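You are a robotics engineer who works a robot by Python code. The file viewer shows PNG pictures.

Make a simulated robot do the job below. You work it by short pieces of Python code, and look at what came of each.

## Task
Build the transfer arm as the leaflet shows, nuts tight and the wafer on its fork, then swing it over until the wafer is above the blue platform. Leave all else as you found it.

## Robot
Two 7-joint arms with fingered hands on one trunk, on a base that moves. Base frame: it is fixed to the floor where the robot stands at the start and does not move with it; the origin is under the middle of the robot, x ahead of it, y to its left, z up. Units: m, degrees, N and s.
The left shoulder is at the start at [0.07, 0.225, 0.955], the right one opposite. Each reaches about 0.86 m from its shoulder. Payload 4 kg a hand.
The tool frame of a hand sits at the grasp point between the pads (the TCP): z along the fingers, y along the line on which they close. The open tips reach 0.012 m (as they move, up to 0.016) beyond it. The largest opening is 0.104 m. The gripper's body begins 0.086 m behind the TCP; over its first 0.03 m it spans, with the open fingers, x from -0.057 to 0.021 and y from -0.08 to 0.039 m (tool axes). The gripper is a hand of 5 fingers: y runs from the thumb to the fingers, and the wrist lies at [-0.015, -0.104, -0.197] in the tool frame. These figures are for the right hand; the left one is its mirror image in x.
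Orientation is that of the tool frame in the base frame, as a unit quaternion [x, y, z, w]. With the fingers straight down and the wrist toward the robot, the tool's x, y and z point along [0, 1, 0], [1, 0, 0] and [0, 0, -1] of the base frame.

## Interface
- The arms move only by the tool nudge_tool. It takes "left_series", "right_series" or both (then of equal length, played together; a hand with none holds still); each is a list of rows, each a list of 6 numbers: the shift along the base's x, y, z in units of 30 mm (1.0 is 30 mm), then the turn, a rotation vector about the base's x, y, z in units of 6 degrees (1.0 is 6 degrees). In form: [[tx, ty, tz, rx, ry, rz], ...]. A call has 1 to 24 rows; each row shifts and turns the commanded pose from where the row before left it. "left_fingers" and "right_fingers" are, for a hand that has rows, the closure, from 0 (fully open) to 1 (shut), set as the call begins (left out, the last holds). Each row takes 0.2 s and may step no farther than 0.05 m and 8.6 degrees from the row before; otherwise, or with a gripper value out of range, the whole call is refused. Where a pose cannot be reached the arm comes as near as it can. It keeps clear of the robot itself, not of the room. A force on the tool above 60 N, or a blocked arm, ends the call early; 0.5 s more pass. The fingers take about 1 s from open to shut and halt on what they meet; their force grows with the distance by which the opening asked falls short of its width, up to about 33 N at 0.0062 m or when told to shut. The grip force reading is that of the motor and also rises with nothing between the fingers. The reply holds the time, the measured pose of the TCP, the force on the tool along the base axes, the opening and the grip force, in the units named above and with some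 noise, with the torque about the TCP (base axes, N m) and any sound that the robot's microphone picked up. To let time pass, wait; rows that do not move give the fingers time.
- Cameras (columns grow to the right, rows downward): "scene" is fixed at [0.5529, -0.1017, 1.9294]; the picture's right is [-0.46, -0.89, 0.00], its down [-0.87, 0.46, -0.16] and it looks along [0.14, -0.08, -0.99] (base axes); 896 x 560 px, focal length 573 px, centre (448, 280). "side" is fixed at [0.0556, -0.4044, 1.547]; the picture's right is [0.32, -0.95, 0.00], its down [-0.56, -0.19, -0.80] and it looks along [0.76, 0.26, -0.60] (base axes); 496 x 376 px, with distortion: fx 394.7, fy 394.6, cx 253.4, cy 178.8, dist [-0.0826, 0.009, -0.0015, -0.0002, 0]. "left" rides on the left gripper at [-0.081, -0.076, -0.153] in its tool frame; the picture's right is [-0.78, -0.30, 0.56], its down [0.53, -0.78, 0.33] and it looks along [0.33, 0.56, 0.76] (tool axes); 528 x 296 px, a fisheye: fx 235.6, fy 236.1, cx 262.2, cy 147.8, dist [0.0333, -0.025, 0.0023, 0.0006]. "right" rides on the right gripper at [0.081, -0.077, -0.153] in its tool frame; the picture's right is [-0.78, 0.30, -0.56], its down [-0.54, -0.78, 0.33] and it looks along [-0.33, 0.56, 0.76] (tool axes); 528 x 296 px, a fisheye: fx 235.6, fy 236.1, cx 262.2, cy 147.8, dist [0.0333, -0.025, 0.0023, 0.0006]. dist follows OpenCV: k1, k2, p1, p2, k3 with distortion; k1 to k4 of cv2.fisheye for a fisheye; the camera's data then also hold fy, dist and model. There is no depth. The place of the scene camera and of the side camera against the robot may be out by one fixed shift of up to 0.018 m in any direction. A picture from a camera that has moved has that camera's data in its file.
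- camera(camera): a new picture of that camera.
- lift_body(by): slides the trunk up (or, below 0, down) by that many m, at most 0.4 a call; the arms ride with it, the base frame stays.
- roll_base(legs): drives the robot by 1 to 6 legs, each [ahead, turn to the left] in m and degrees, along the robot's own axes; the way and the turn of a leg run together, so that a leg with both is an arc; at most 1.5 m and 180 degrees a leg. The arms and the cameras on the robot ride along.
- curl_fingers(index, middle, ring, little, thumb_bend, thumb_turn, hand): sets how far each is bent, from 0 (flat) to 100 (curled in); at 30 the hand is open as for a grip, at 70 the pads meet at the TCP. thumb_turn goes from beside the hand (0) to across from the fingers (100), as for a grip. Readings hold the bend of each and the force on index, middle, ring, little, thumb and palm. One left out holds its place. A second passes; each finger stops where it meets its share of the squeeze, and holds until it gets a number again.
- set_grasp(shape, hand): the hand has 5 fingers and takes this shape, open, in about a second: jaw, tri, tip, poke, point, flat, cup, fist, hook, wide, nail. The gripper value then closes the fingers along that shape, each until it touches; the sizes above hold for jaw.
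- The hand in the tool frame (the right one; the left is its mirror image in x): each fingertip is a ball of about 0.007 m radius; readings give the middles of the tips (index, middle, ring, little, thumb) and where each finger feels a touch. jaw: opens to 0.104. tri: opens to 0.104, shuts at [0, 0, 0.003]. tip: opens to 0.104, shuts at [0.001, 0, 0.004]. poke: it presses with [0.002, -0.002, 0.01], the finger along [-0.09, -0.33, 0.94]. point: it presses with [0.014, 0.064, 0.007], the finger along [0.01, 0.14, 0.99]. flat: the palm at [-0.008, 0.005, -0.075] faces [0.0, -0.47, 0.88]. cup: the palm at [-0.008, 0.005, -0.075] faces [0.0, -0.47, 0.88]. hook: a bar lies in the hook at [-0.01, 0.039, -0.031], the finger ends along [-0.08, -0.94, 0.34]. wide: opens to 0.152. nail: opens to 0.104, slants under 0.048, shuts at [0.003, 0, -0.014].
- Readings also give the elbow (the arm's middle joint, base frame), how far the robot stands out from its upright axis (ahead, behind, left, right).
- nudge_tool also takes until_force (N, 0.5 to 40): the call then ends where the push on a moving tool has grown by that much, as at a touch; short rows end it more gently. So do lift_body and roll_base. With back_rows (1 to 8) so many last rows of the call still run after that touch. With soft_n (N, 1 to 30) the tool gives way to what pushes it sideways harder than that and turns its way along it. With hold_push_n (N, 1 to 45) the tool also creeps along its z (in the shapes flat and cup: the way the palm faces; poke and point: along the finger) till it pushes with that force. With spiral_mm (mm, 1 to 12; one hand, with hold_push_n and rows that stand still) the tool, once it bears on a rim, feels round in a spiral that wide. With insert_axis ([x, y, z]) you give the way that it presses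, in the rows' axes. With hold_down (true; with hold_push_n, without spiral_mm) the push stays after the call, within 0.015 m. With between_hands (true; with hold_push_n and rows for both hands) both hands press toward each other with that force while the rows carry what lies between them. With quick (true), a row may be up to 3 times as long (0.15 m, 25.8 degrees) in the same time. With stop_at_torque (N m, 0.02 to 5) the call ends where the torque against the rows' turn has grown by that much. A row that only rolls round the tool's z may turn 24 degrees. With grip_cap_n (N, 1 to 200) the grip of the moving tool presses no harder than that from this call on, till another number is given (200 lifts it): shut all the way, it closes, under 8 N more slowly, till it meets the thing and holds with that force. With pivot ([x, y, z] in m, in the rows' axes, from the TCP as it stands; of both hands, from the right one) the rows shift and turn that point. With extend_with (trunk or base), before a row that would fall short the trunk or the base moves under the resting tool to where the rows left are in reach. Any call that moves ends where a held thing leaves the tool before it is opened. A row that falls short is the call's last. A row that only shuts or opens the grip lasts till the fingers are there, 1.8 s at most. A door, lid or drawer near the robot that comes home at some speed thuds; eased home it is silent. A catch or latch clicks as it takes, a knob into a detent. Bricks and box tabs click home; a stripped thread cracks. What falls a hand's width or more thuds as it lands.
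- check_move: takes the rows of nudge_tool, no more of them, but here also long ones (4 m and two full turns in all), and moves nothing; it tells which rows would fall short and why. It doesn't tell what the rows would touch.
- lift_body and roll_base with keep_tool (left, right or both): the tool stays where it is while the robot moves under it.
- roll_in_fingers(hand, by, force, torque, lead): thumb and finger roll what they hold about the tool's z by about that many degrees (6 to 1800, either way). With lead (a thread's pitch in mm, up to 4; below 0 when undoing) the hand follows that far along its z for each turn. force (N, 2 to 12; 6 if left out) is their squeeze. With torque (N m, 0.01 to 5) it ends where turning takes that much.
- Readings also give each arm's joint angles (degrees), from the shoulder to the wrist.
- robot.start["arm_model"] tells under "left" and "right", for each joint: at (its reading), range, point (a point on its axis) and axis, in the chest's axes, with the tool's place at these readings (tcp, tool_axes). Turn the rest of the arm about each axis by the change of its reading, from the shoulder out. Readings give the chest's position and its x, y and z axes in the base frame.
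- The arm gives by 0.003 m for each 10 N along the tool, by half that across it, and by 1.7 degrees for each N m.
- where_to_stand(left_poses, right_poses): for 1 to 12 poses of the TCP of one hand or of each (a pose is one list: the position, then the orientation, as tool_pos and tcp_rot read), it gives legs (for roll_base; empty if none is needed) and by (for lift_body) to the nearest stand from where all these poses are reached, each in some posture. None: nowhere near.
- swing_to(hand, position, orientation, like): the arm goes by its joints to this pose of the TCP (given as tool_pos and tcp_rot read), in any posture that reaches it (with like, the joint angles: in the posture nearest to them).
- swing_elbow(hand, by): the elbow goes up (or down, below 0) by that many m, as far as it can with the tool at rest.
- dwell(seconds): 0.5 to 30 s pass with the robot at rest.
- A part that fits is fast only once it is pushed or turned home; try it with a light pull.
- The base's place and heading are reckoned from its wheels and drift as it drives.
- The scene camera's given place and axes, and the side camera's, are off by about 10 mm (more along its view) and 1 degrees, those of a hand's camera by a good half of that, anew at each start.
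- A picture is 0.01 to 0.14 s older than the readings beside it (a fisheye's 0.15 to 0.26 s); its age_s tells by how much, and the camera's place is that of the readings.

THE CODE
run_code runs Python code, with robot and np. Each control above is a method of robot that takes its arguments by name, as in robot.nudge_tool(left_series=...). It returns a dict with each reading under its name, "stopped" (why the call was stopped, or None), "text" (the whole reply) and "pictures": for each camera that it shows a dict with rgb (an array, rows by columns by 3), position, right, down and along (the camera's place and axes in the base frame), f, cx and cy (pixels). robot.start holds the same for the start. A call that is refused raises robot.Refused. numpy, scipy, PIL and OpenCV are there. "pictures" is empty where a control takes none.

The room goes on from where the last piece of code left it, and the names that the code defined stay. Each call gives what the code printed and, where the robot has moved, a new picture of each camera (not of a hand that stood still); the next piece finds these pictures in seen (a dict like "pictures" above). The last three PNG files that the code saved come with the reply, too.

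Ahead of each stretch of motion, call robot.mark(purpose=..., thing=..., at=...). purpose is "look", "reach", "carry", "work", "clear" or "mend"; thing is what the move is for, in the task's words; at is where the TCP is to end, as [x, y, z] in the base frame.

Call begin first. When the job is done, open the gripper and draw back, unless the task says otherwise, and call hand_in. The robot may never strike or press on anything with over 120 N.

Request:
begin()

```text
The code runs in /workdir/runs/start0.
time_s: 0.0
left_tool_pos: [0.5373, 0.1488, 1.1492]
left_tcp_rot: [0.707, 0.707, 0.001, 0.0]
left_contact_force: [-0.1, 0.4, 0.1]
left_moment: [0.03, -0.03, 0.01]
left_finger_gap: 0.1038
left_grasp_force: 0.2
left_shape: jaw
left_bend: [30.0, 30.0, 30.0, 30.0, 30.0, 97.0]
left_finger forces: [0.0, 0.0, 0.1, 0.1, 0.0, 0.0]
left_fingertips: [[-0.0057, 0.0578, 0.0036], [0.0112, 0.0594, 0.0046], [0.0281, 0.0605, -0.0004], [0.0429, 0.0575, -0.0188], [-0.0001, -0.0585, 0.0023]]
left_joint angles: [124.5, 26.9, -68.0, 73.4, -98.4, 109.3, -135.4]
left_elbow: [0.3147, 0.3587, 1.1326]
right_tool_pos: [0.4535, -0.231, 1.0581]
right_tcp_rot: [0.708, 0.706, 0.0, 0.0]
right_contact_force: [-0.3, -0.2, 0.4]
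right_moment: [-0.02, 0.02, 0.01]
right_finger_gap: 0.1034
right_grasp_force: 0.0
right_shape: jaw
right_bend: [30.0, 30.0, 30.0, 30.0, 30.0, 97.0]
right_finger forces: [0.0, 0.0, 0.0, 0.0, 0.0, 0.1]
right_fingertips: [[0.0059, 0.0576, 0.0019], [-0.0104, 0.0587, 0.0038], [-0.0284, 0.0596, -0.0001], [-0.0428, 0.0561, -0.0191], [0.0001, -0.0591, 0.0022]]
right_joint angles: [109.3, 48.8, -53.5, 107.7, -94.7, 115.2, -125.9]
right_elbow: [0.2825, -0.4618, 1.0434]
trunk travel left (down, up): [-0.45, 0.49]
robot x, y, heading: [0.0029, -0.0005, -0.2]
stands out: [0.614, 0.27, 0.437, 0.542]
chest position: [-0.0002, 0.0005, 0.9556]
chest axes: [[1.0, 0.0, -0.0002], [0.0, 1.0, 0.0], [0.0002, 0.0, 1.0]]
at 0 s; pictures: scene, right, left, side
```

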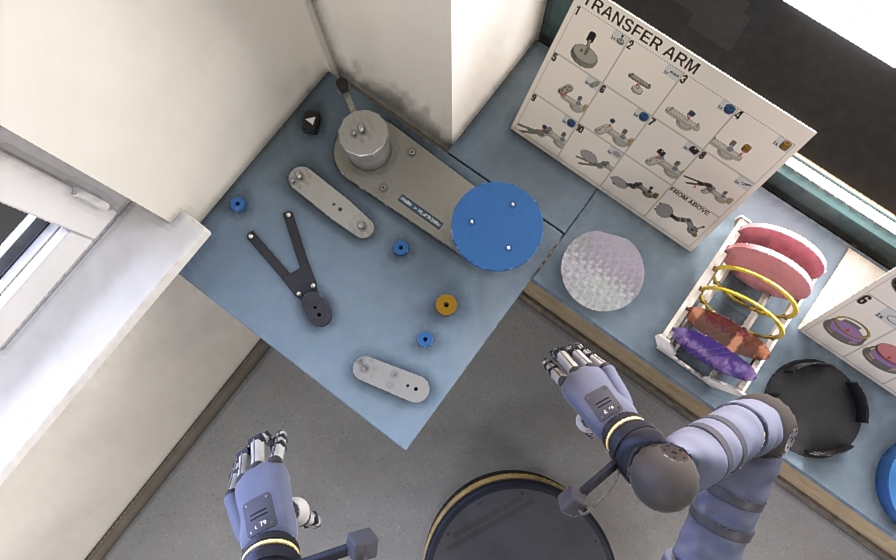

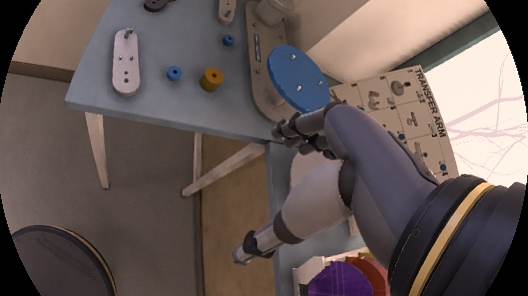

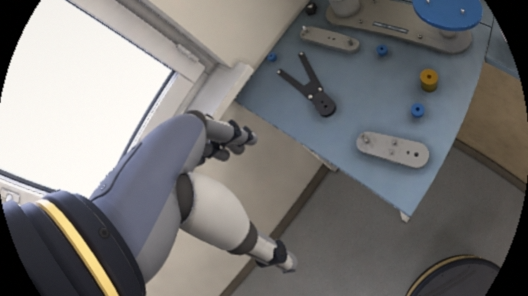

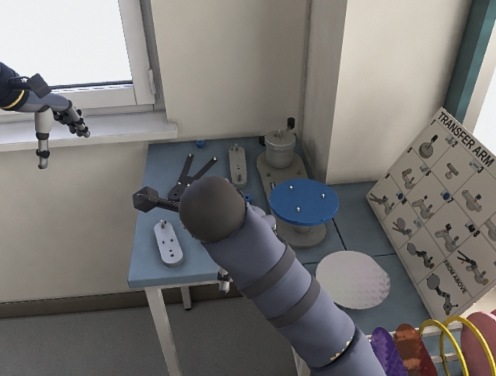

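```python
from PIL import Image
import cv2, os
print(robot.start.keys())
P=robot.start['pictures']
for k,v in P.items():
    print(k,{a:(b if a!='rgb' else b.shape) for a,b in v.items()})
def crop(img,box,s,name):
    im=Image.fromarray(img).crop(box)
    im=im.resize((int(im.width*s),int(im.height*s)),Image.LANCZOS)
    im.save(name)
crop(P['scene']['rgb'],(500,0,830,260),4,'leaf.png')
crop(P['scene']['rgb'],(200,60,560,430),3.5,'parts.png')
print(robot.start['arm_model'])
print(os.getcwd())
```

```text
dict_keys(['stopped', 'text', 'time_s', 'left_tool_pos', 'left_tcp_rot', 'left_contact_force', 'left_moment', 'left_finger_gap', 'left_grasp_force', 'left_shape', 'left_bend', 'left_finger forces', 'left_fingertips', 'left_joint angles', 'left_elbow', 'right_tool_pos', 'right_tcp_rot', 'right_contact_force', 'right_moment', 'right_finger_gap', 'right_grasp_force', 'right_shape', 'right_bend', 'right_finger forces', 'right_fingertips', 'right_joint angles', 'right_elbow', 'trunk travel left (down, up)', 'robot x, y, heading', 'stands out', 'chest position', 'chest axes', 'pictures', 'arm_model'])
scene {'position': array([ 0.5529, -0.1017,  1.9294]), 'right': array([-0.4629, -0.8864,  0.    ]), 'down': array([-0.8746,  0.4567, -0.1624]), 'along': array([ 0.144 , -0.0752, -0.9867]), 'f': 573.3, 'cx': 448.0, 'cy': 280.0, 'age_s': 0.042, 'rgb': (560, 896, 3)}
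right {'position': array([ 0.3763, -0.1512,  1.2122]), 'right': array([ 0.2966, -0.7765,  0.556 ]), 'down': array([-0.7771, -0.5347, -0.3322]), 'along': array([ 0.5551, -0.3335, -0.762 ]), 'f': 235.6, 'cx': 262.2, 'cy': 147.8, 'fy': 236.1, 'dist': array([ 0.0333, -0.025 ,  0.0023,  0.0006]), 'model': 'fisheye', 'age_s': 0.231, 'rgb': (296, 528, 3)}
left {'position': array([0.4623, 0.0687, 1.3011]), 'right': array([-0.2962, -0.7761, -0.5567]), 'down': array([-0.7775,  0.5344, -0.3313]), 'along': array([ 0.5547,  0.3347, -0.7617]), 'f': 235.6, 'cx': 262.2, 'cy': 147.8, 'fy': 236.1, 'dist': array([ 0.0333, -0.025 ,  0.0023,  0.0006]), 'model': 'fisheye', 'age_s': 0.235, 'rgb': (296, 528, 3)}
side {'position': array([ 0.0556, -0.4044,  1.547 ]), 'right': array([ 0.3189, -0.9478,  0.    ]), 'down': array([-0.5647, -0.19  , -0.8031]), 'along': array([ 0.7612,  0.2561, -0.5958]), 'f': 394.7, 'cx': 253.4, 'cy': 178.8, 'fy': 394.6, 'dist': array([-0.0826,  0.009 , -0.0015, -0.0002,  0.    ]), 'model': 'radial', 'age_s': 0.019, 'rgb': (376, 496, 3)}
{'left': {'at': [124.54, 26.92, -68.0, 73.37, -98.43, 109.29, -135.39], 'range': [[-66.0, 170.0], [-23.0, 147.0], [-147.0, 147.0], [2.0, 144.0], [-164.0, 164.0], [-115.0, 115.0], [-172.0, 172.0]], 'point': [[0.0698, 0.155, 0.0001], [0.0698, 0.225, 0.0001], [0.1425, 0.2699, 0.0501], [0.3149, 0.3579, 0.1779], [0.3617, 0.3056, 0.2507], [0.4329, 0.1659, 0.3916], [0.466, 0.1659, 0.3477]], 'axis': [[0.0, -1.0, 0.0], [-0.5671, 0.0, 0.8236], [-0.7344, -0.4527, -0.5057], [0.6655, -0.334, -0.6675], [-0.3379, 0.6626, -0.6684], [0.5608, 0.7121, 0.4224], [-0.6018, 0.0001, 0.7987]], 'slides': [False, False, False, False, False, False, False], 'tcp': [0.5374, 0.1509, 0.1944], 'tool_axes': [[-0.0001, 1.0, -0.0003], [1.0, 0.0001, -0.0001], [-0.0001, -0.0003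, -1.0]]}, 'right': {'at': [109.32, 48.84, -53.52, 107.75, -94.66, 115.16, -125.87], 'range': [[-66.0, 170.0], [-23.0, 147.0], [-147.0, 147.0], [2.0, 144.0], [-164.0, 164.0], [-115.0, 115.0], [-172.0, 172.0]], 'point': [[0.0698, -0.155, 0.0001], [0.0698, -0.225, 0.0001], [0.1313, -0.2995, 0.0217], [0.2823, -0.4628, 0.0872], [0.313, -0.4012, 0.1614], [0.3482, -0.2465, 0.3002], [0.3814, -0.2465, 0.2563]], 'axis': [[0.0, -1.0, 0.0], [0.3311, 0.0, -0.9436], [0.6211, -0.7529, 0.2179], [-0.6885, -0.3913, 0.6106], [0.1673, 0.7336, 0.6587], [-0.6474, 0.5856, -0.4878], [0.6019, 0.0002, -0.7986]], 'slides': [False, False, False, False, False, False, False], 'tcp': [0.4527, -0.2315, 0.103], 'tool_axes': [[-0.0004, 1.0, 0.0], [1.0, 0.0004, 0.0001], [0.0001, 0.0, -1.0]]}}
/workdir/runs/start0
at 0 s; pictures: leaf.png, parts.png
```

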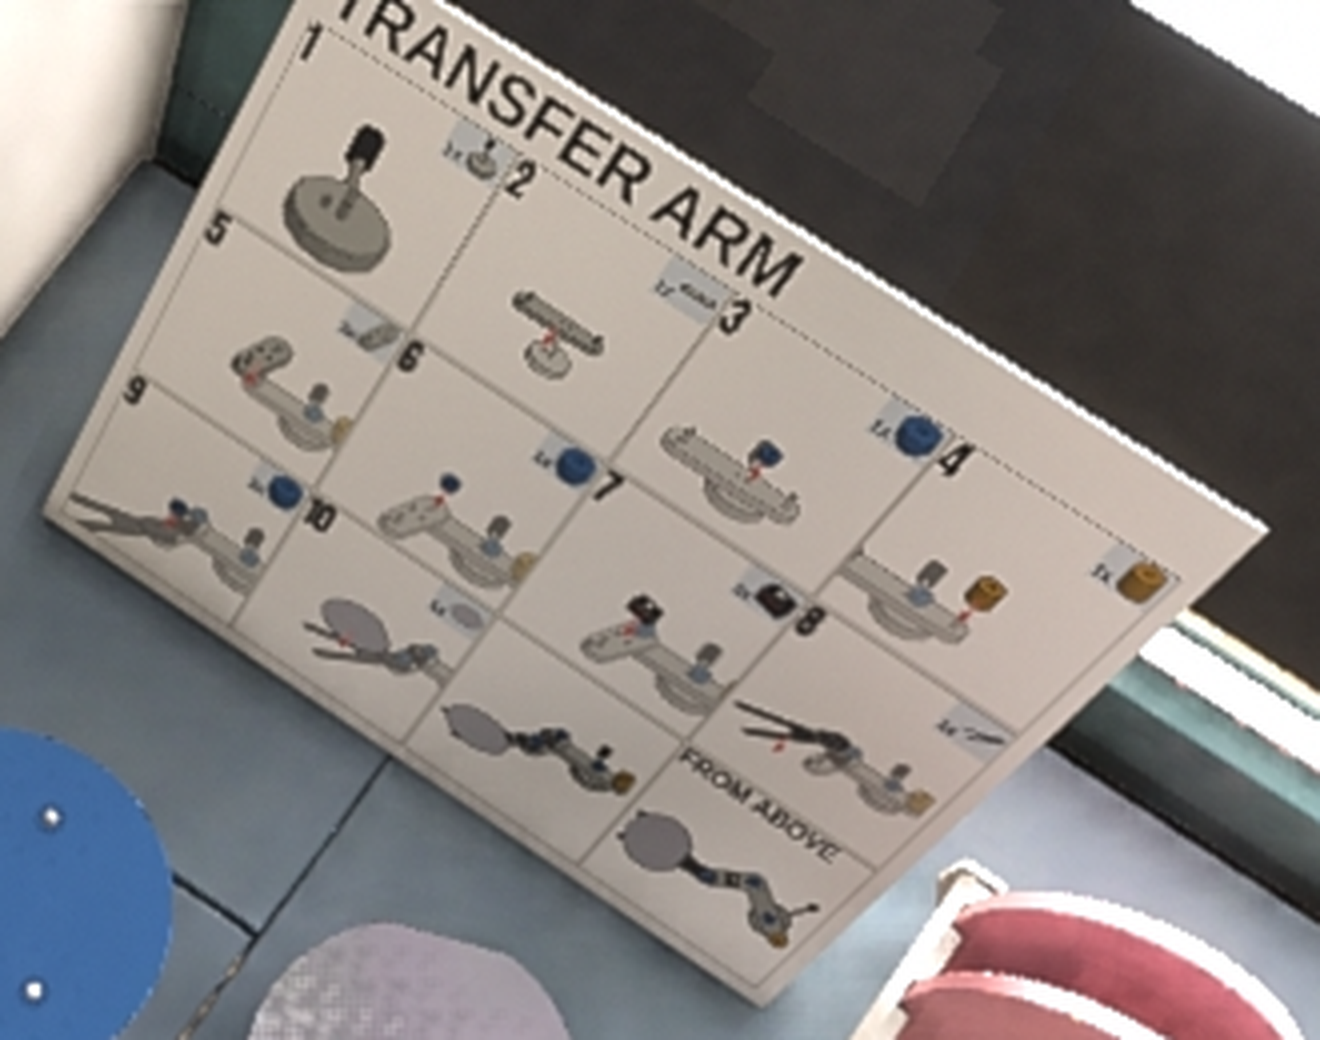

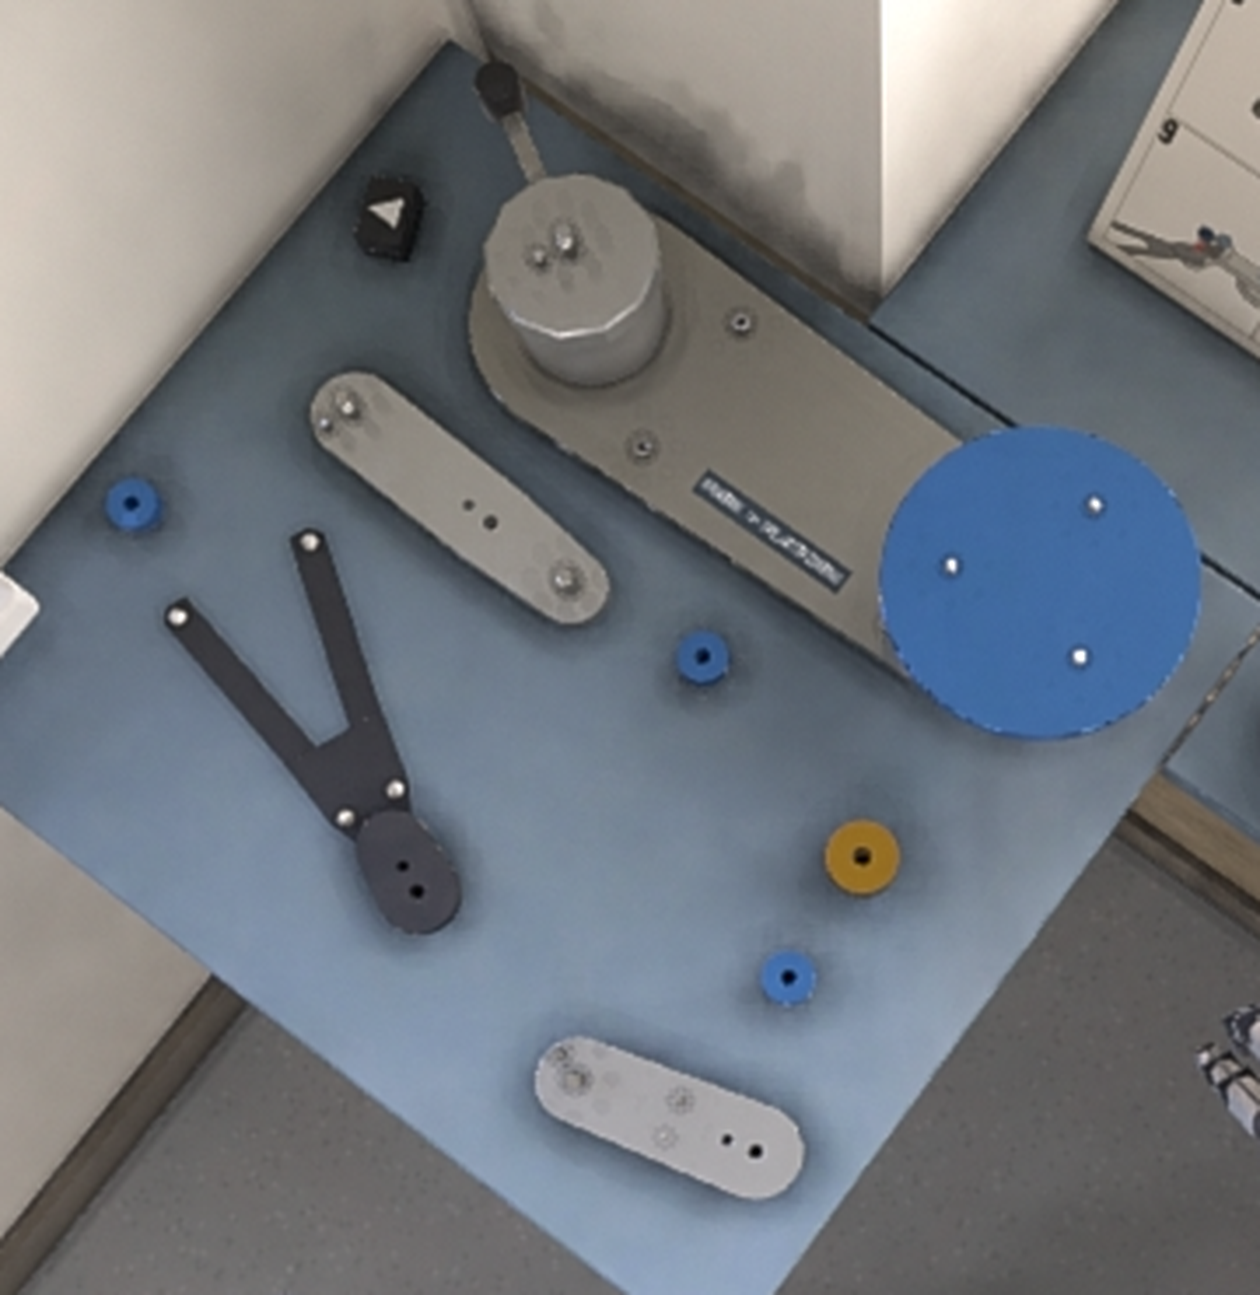

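```python
def grab(cam,n=8):
    ims=[];
    for i in range(n):
        r=robot.camera(camera=cam)
        p=r['pictures'][cam]
        ims.append(p['rgb'].astype(np.float32))
    q=dict(p); q['rgb']=np.clip(np.mean(ims,0),0,255).astype(np.uint8); q['f32']=np.mean(ims,0); q['all']=ims
    return q
S0=grab('scene',12)
print(np.std(S0['all'],0).mean())
# leaflet corners
src=np.float32([[511.5,129],[691,251],[817,132],[588,-20]])
dst=np.float32([[0,1400],[1900,1400],[1900,0],[0,0]])
H=cv2.getPerspectiveTransform(src,dst)
w=cv2.warpPerspective(S0['rgb'],H,(1900,1400),flags=cv2.INTER_CUBIC)
Image.fromarray(w).save('leaf.png')
D0=grab('side',12)
crop(D0['rgb'],(120,90,496,340),4,'side.png')
```

```text
0.7261448
at 0 s; pictures: leaf.png, side.png
```

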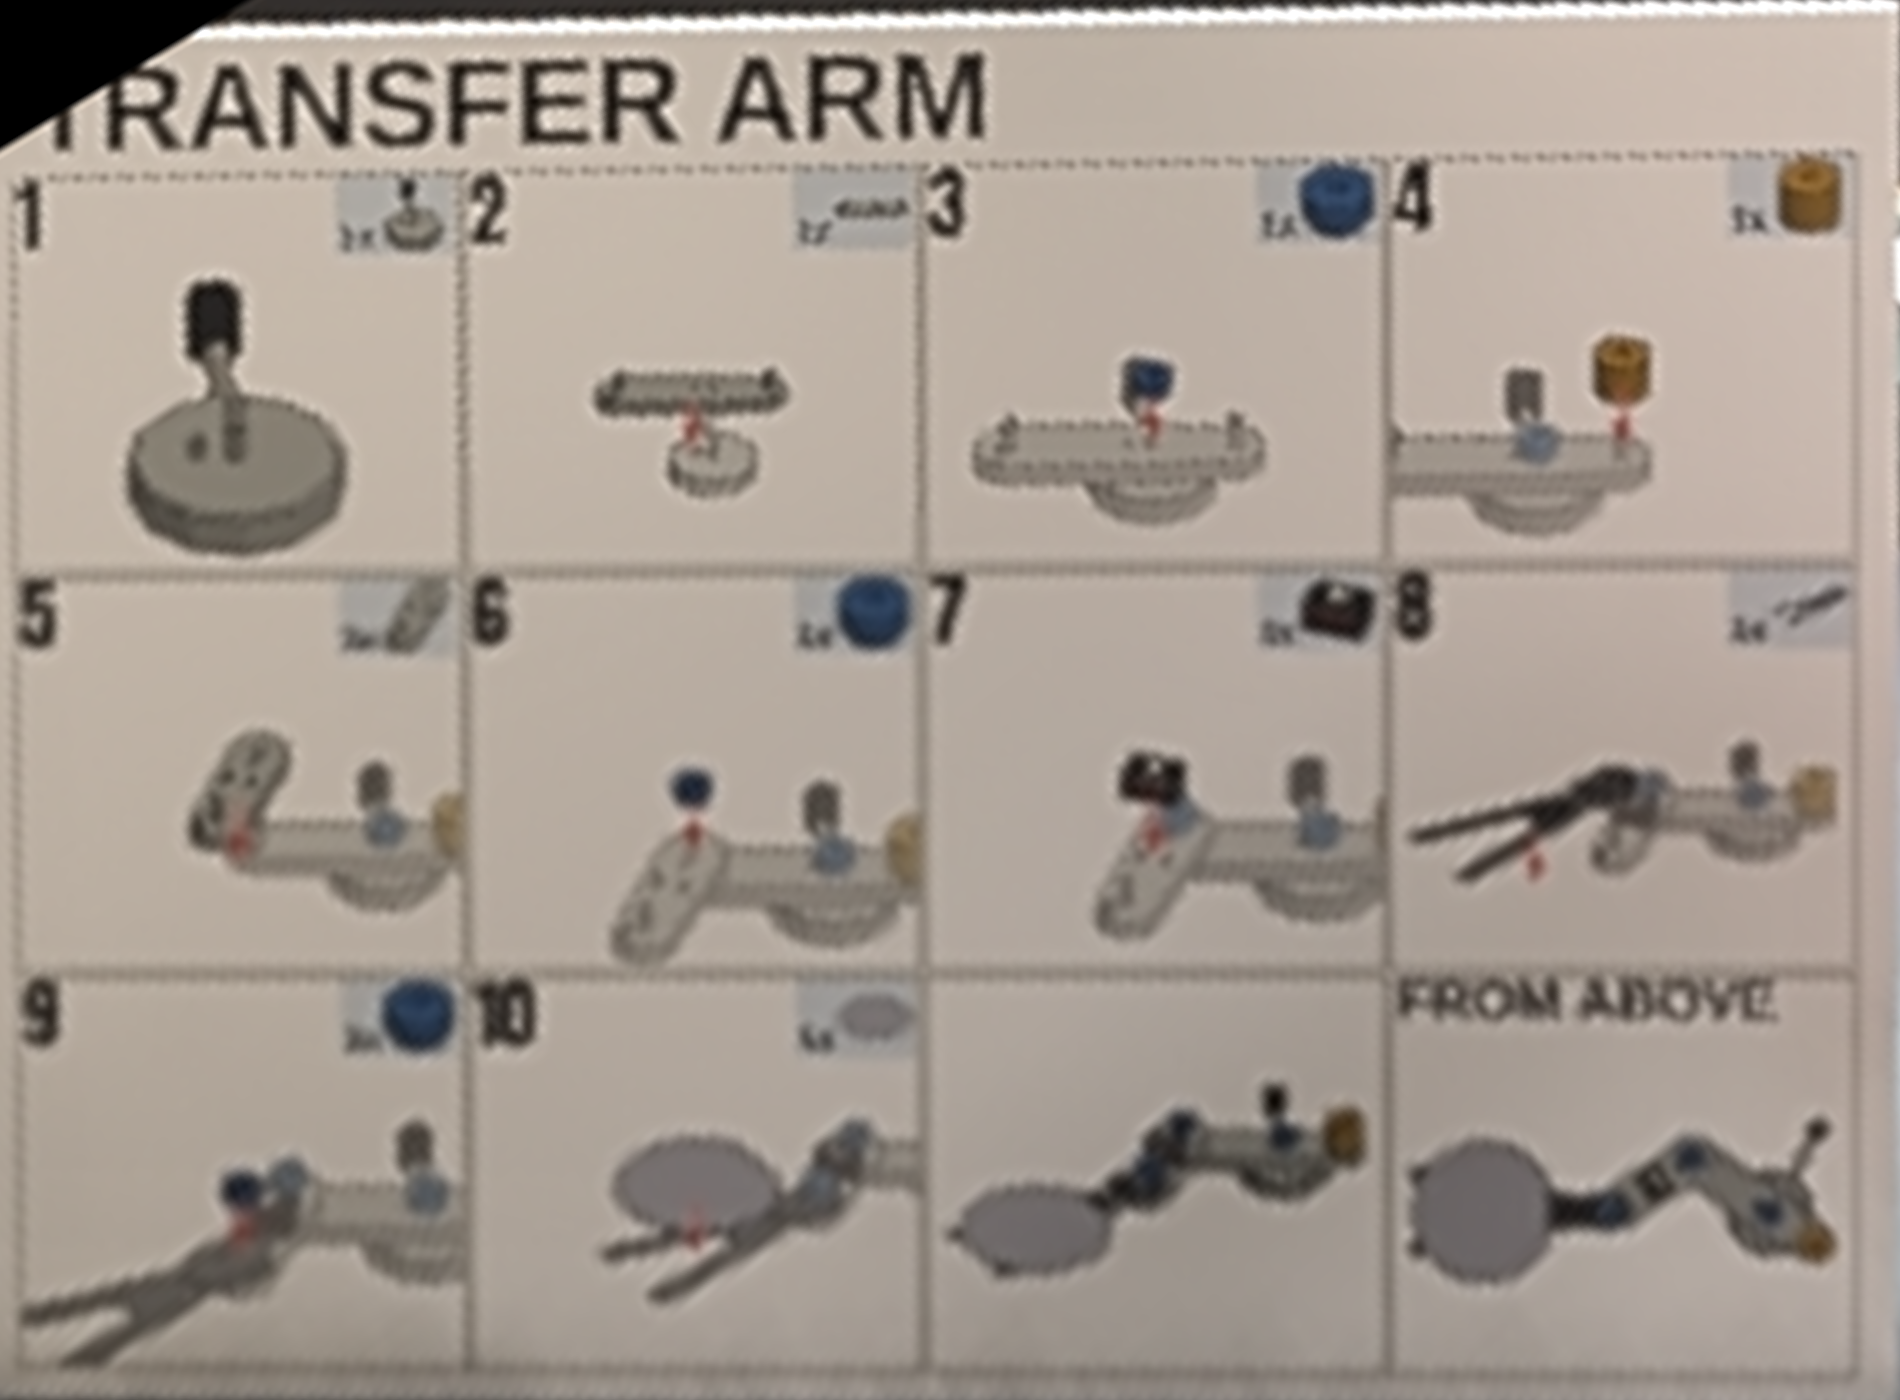

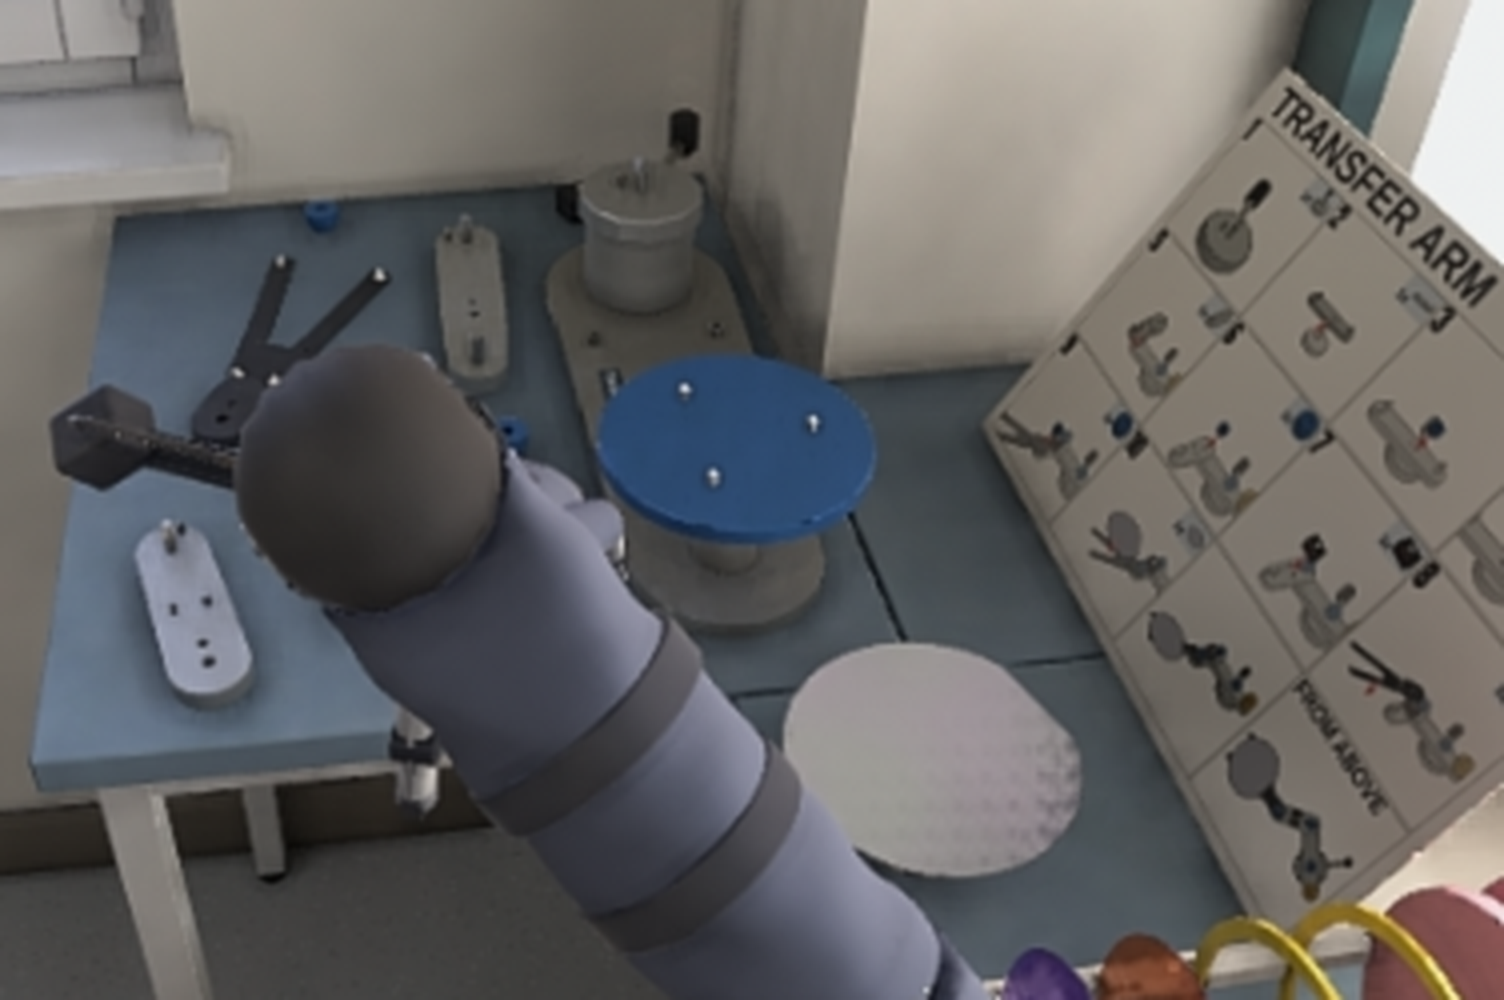

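```python
from scipy.spatial.transform import Rotation as Rot
from scipy.optimize import least_squares
R0=grab('right',8); L0=grab('left',8)
def camR(c): return np.array([c['right'],c['down'],c['along']]).T
def proj_cam(c,Xc):
    Xc=np.atleast_2d(Xc); fx=c['f']; fy=c.get('fy',fx); m=c.get('model')
    if m=='fisheye':
        r=np.hypot(Xc[:,0],Xc[:,1]); th=np.arctan2(r,Xc[:,2]); k=c['dist']
        td=th*(1+k[0]*th**2+k[1]*th**4+k[2]*th**6+k[3]*th**8)
        s=td/np.maximum(r,1e-12); x=Xc[:,0]*s; y=Xc[:,1]*s
    else:
        x=Xc[:,0]/Xc[:,2]; y=Xc[:,1]/Xc[:,2]
        if m=='radial':
            k1,k2,p1,p2,k3=c['dist']; r2=x*x+y*y; f=1+k1*r2+k2*r2**2+k3*r2**3
            x,y=x*f+2*p1*x*y+p2*(r2+2*x*x), y*f+p1*(r2+2*y*y)+2*p2*x*y
    return np.c_[fx*x+c['cx'],fy*y+c['cy']]
def proj(c,X):
    X=np.atleast_2d(np.array(X,float))
    return proj_cam(c,(X-c['position'])@camR(c))
def ray_cam(c,uv):
    fx=c['f']; fy=c.get('fy',fx); m=c.get('model')
    x=(uv[0]-c['cx'])/fx; y=(uv[1]-c['cy'])/fy
    if m=='fisheye':
        td=np.hypot(x,y); th=td; k=c['dist']
        for i in range(30): th=td/(1+k[0]*th**2+k[1]*th**4+k[2]*th**6+k[3]*th**8)
        d=np.array([x/max(td,1e-12)*np.sin(th),y/max(td,1e-12)*np.sin(th),np.cos(th)])
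    elif m=='radial':
        K=np.array([[fx,0,c['cx']],[0,fy,c['cy']],[0,0,1]])
        p=cv2.undistortPoints(np.array([[uv]],float),K,np.array(c['dist']))[0,0]; d=np.array([p[0],p[1],1])
    else: d=np.array([x,y,1])
    return d/np.linalg.norm(d)
def ray(c,uv): return camR(c)@ray_cam(c,uv)
def onz(c,uv,z):
    d=ray(c,uv); return c['position']+d*(z-c['position'][2])/d[2]
def tri(obs):
    A=np.zeros((3,3)); b=np.zeros(3)
    for c,uv in obs:
        d=ray(c,uv); M=np.eye(3)-np.outer(d,d); A+=M; b+=M@c['position']
    X=np.linalg.solve(A,b)
    return X,[np.round(proj(c,X)[0]-uv,1) for c,uv in obs]
def zoom(c,box,s,name,grid=10,marks=None,gamma=1.0):
    img=c['rgb'] if isinstance(c,dict) else c
    x0,y0,x1,y1=box
    M=np.array([[s,0,-(x0)*s],[0,s,-(y0)*s]],float)
    o=cv2.warpAffine(img,M,(int((x1-x0)*s),int((y1-y0)*s)),flags=cv2.INTER_CUBIC)
    if gamma!=1: o=(255*(o/255.)**gamma).astype(np.uint8)
    o=np.ascontiguousarray(o)
    if grid:
        for x in range(int(np.ceil(x0/grid))*grid,x1,grid):
            X=int(round((x-x0)*s)); cv2.line(o,(X,0),(X,8),(255,255,0),1); cv2.putText(o,str(x),(X-10,20),0,0.38,(255,255,0),1)
        for y in range(int(np.ceil(y0/grid))*grid,y1,grid):
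            Y=int(round((y-y0)*s)); cv2.line(o,(0,Y),(8,Y),(255,255,0),1); cv2.putText(o,str(y),(10,Y+4),0,0.38,(255,255,0),1)
    if marks is not None:
        for u,v in np.atleast_2d(marks):
            cv2.drawMarker(o,(int(round((u-x0)*s)),int(round((v-y0)*s))),(255,0,0),cv2.MARKER_CROSS,9,1)
    if name: Image.fromarray(o).save(name)
    return o
zoom(R0,(60,0,360,160),5,'r.png',20)
zoom(L0,(230,0,510,230),5,'l.png',20)
zoom(R0,(310,50,470,210),8,'r2.png',20,gamma=0.8)
```

```text
at 0 s; pictures: r.png, l.png, r2.png
```

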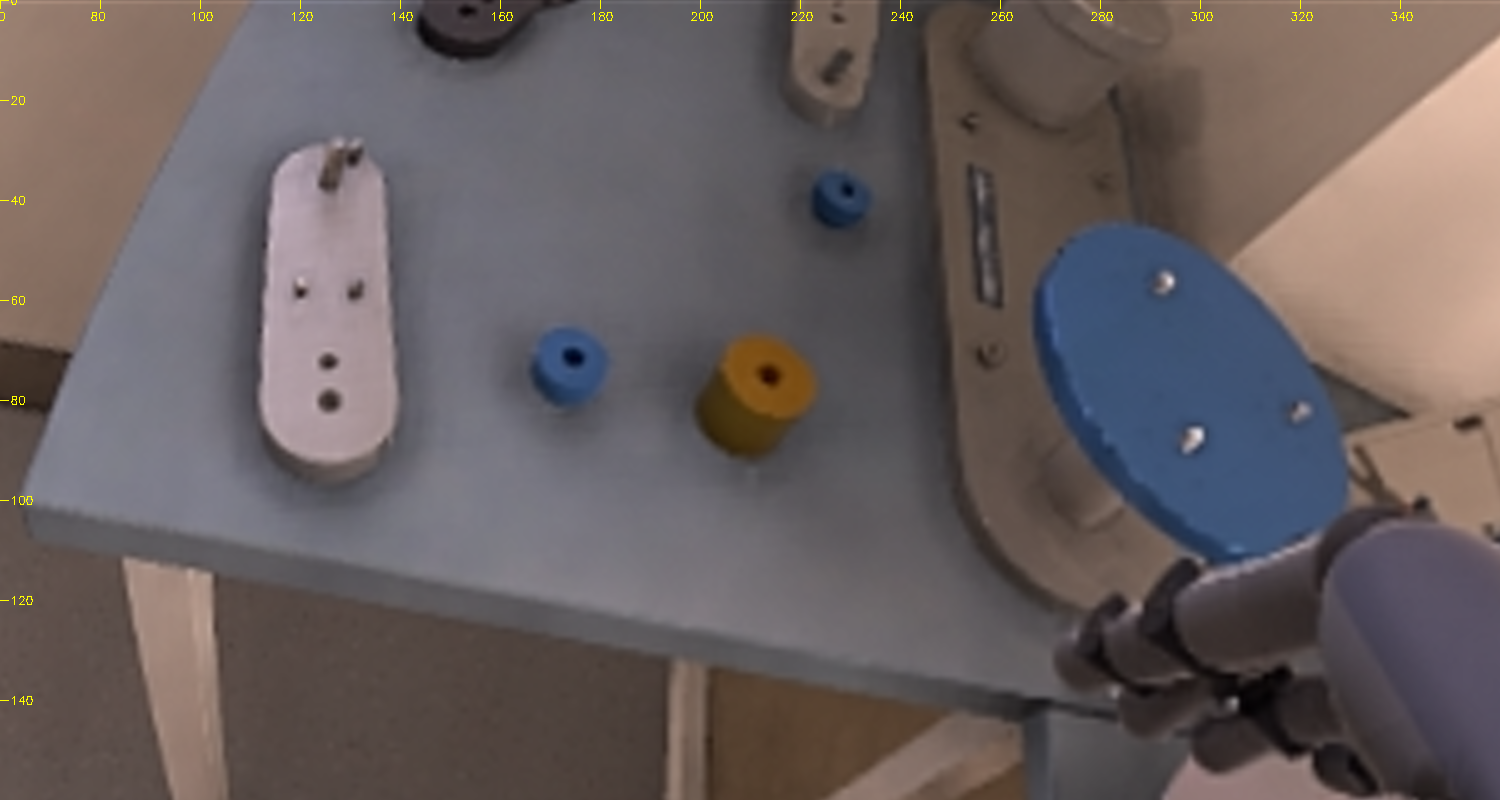

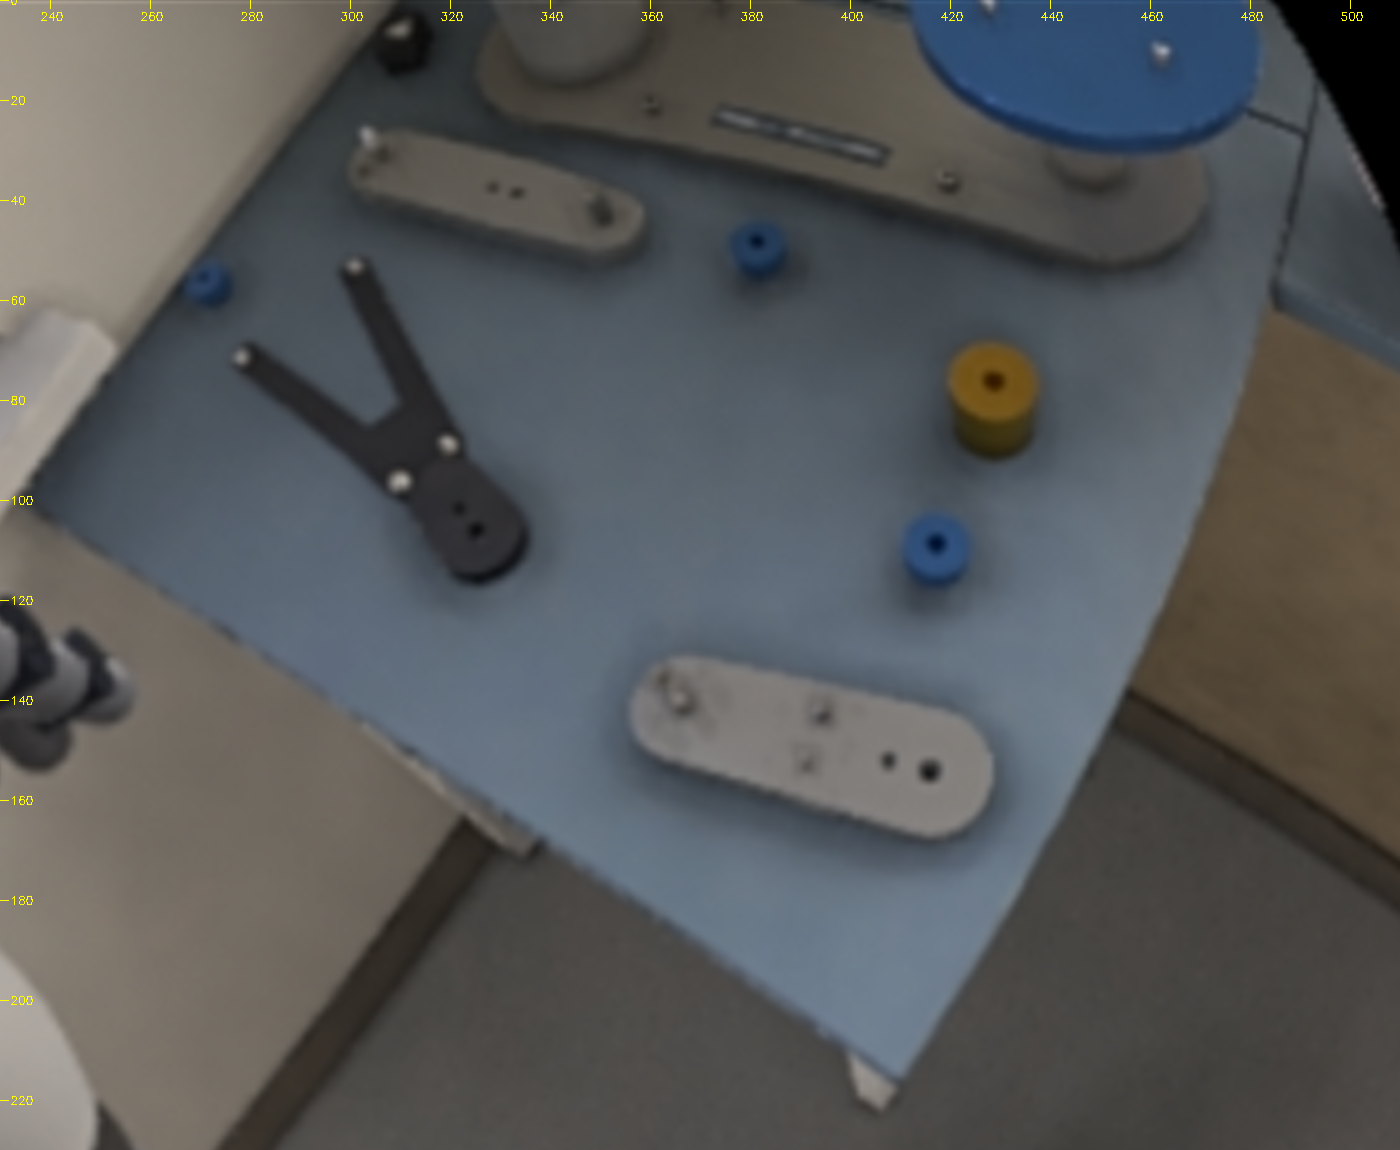

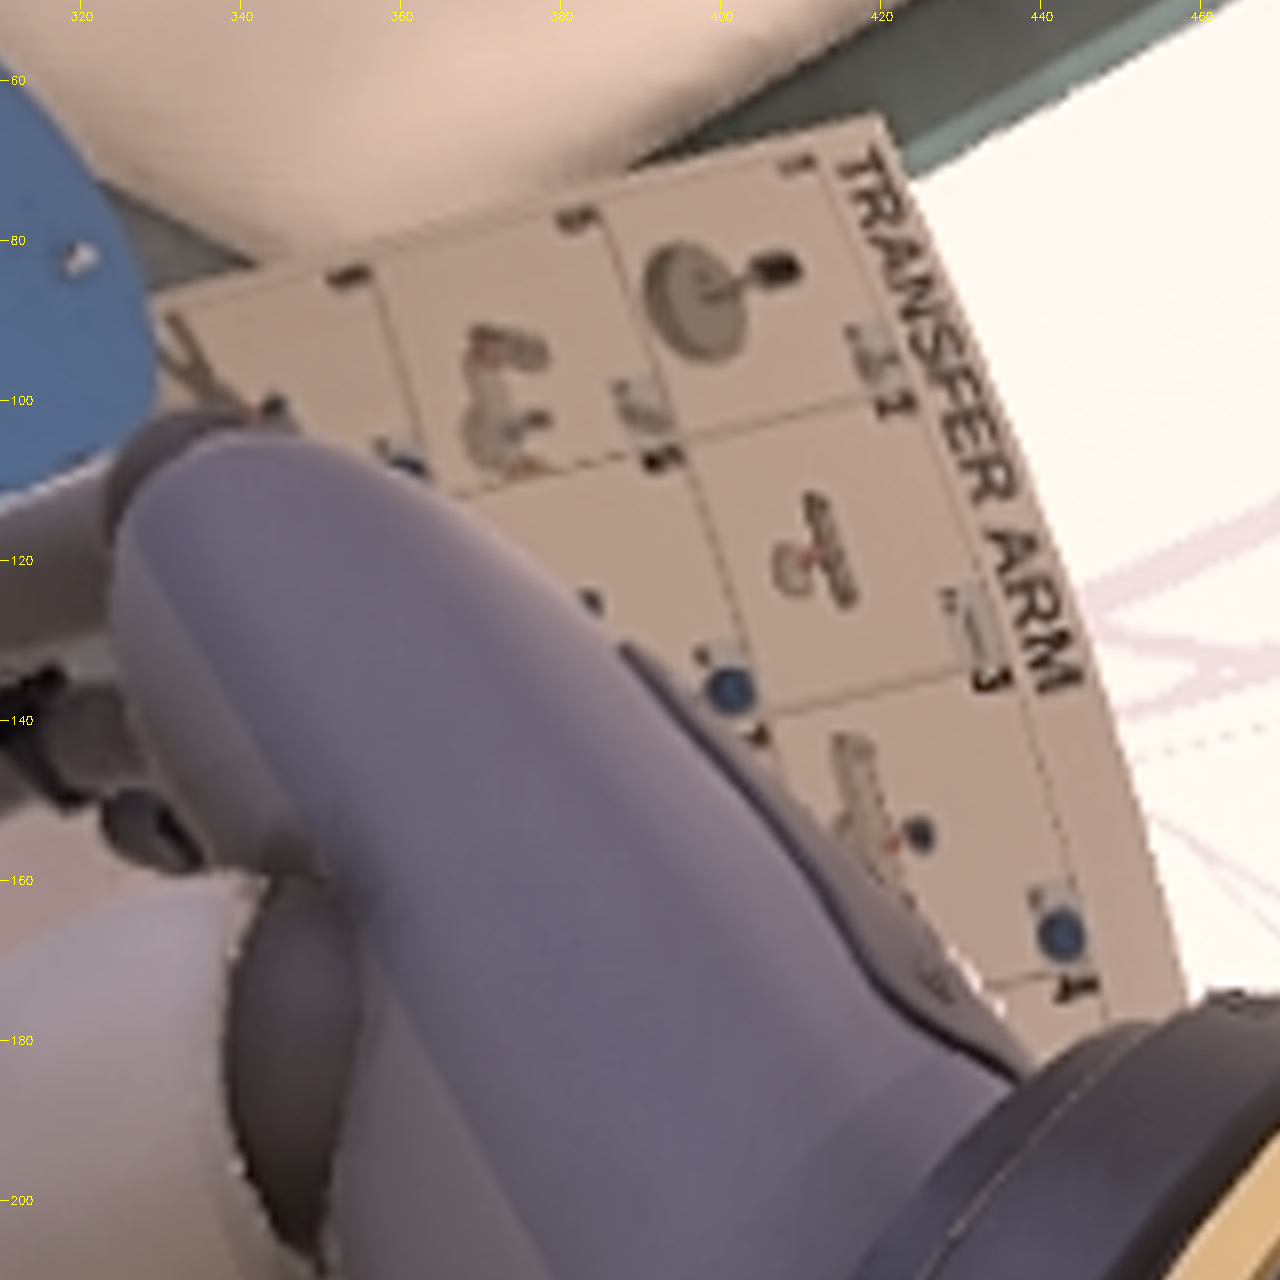

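```python
zoom(S0,(280,65,430,255),8,'a.png',10)
zoom(S0,(220,185,470,415),6,'b.png',10)
zoom(D0,(130,105,350,290),7,'c.png',10)
```

```text
at 0 s; pictures: a.png, b.png, c.png
```

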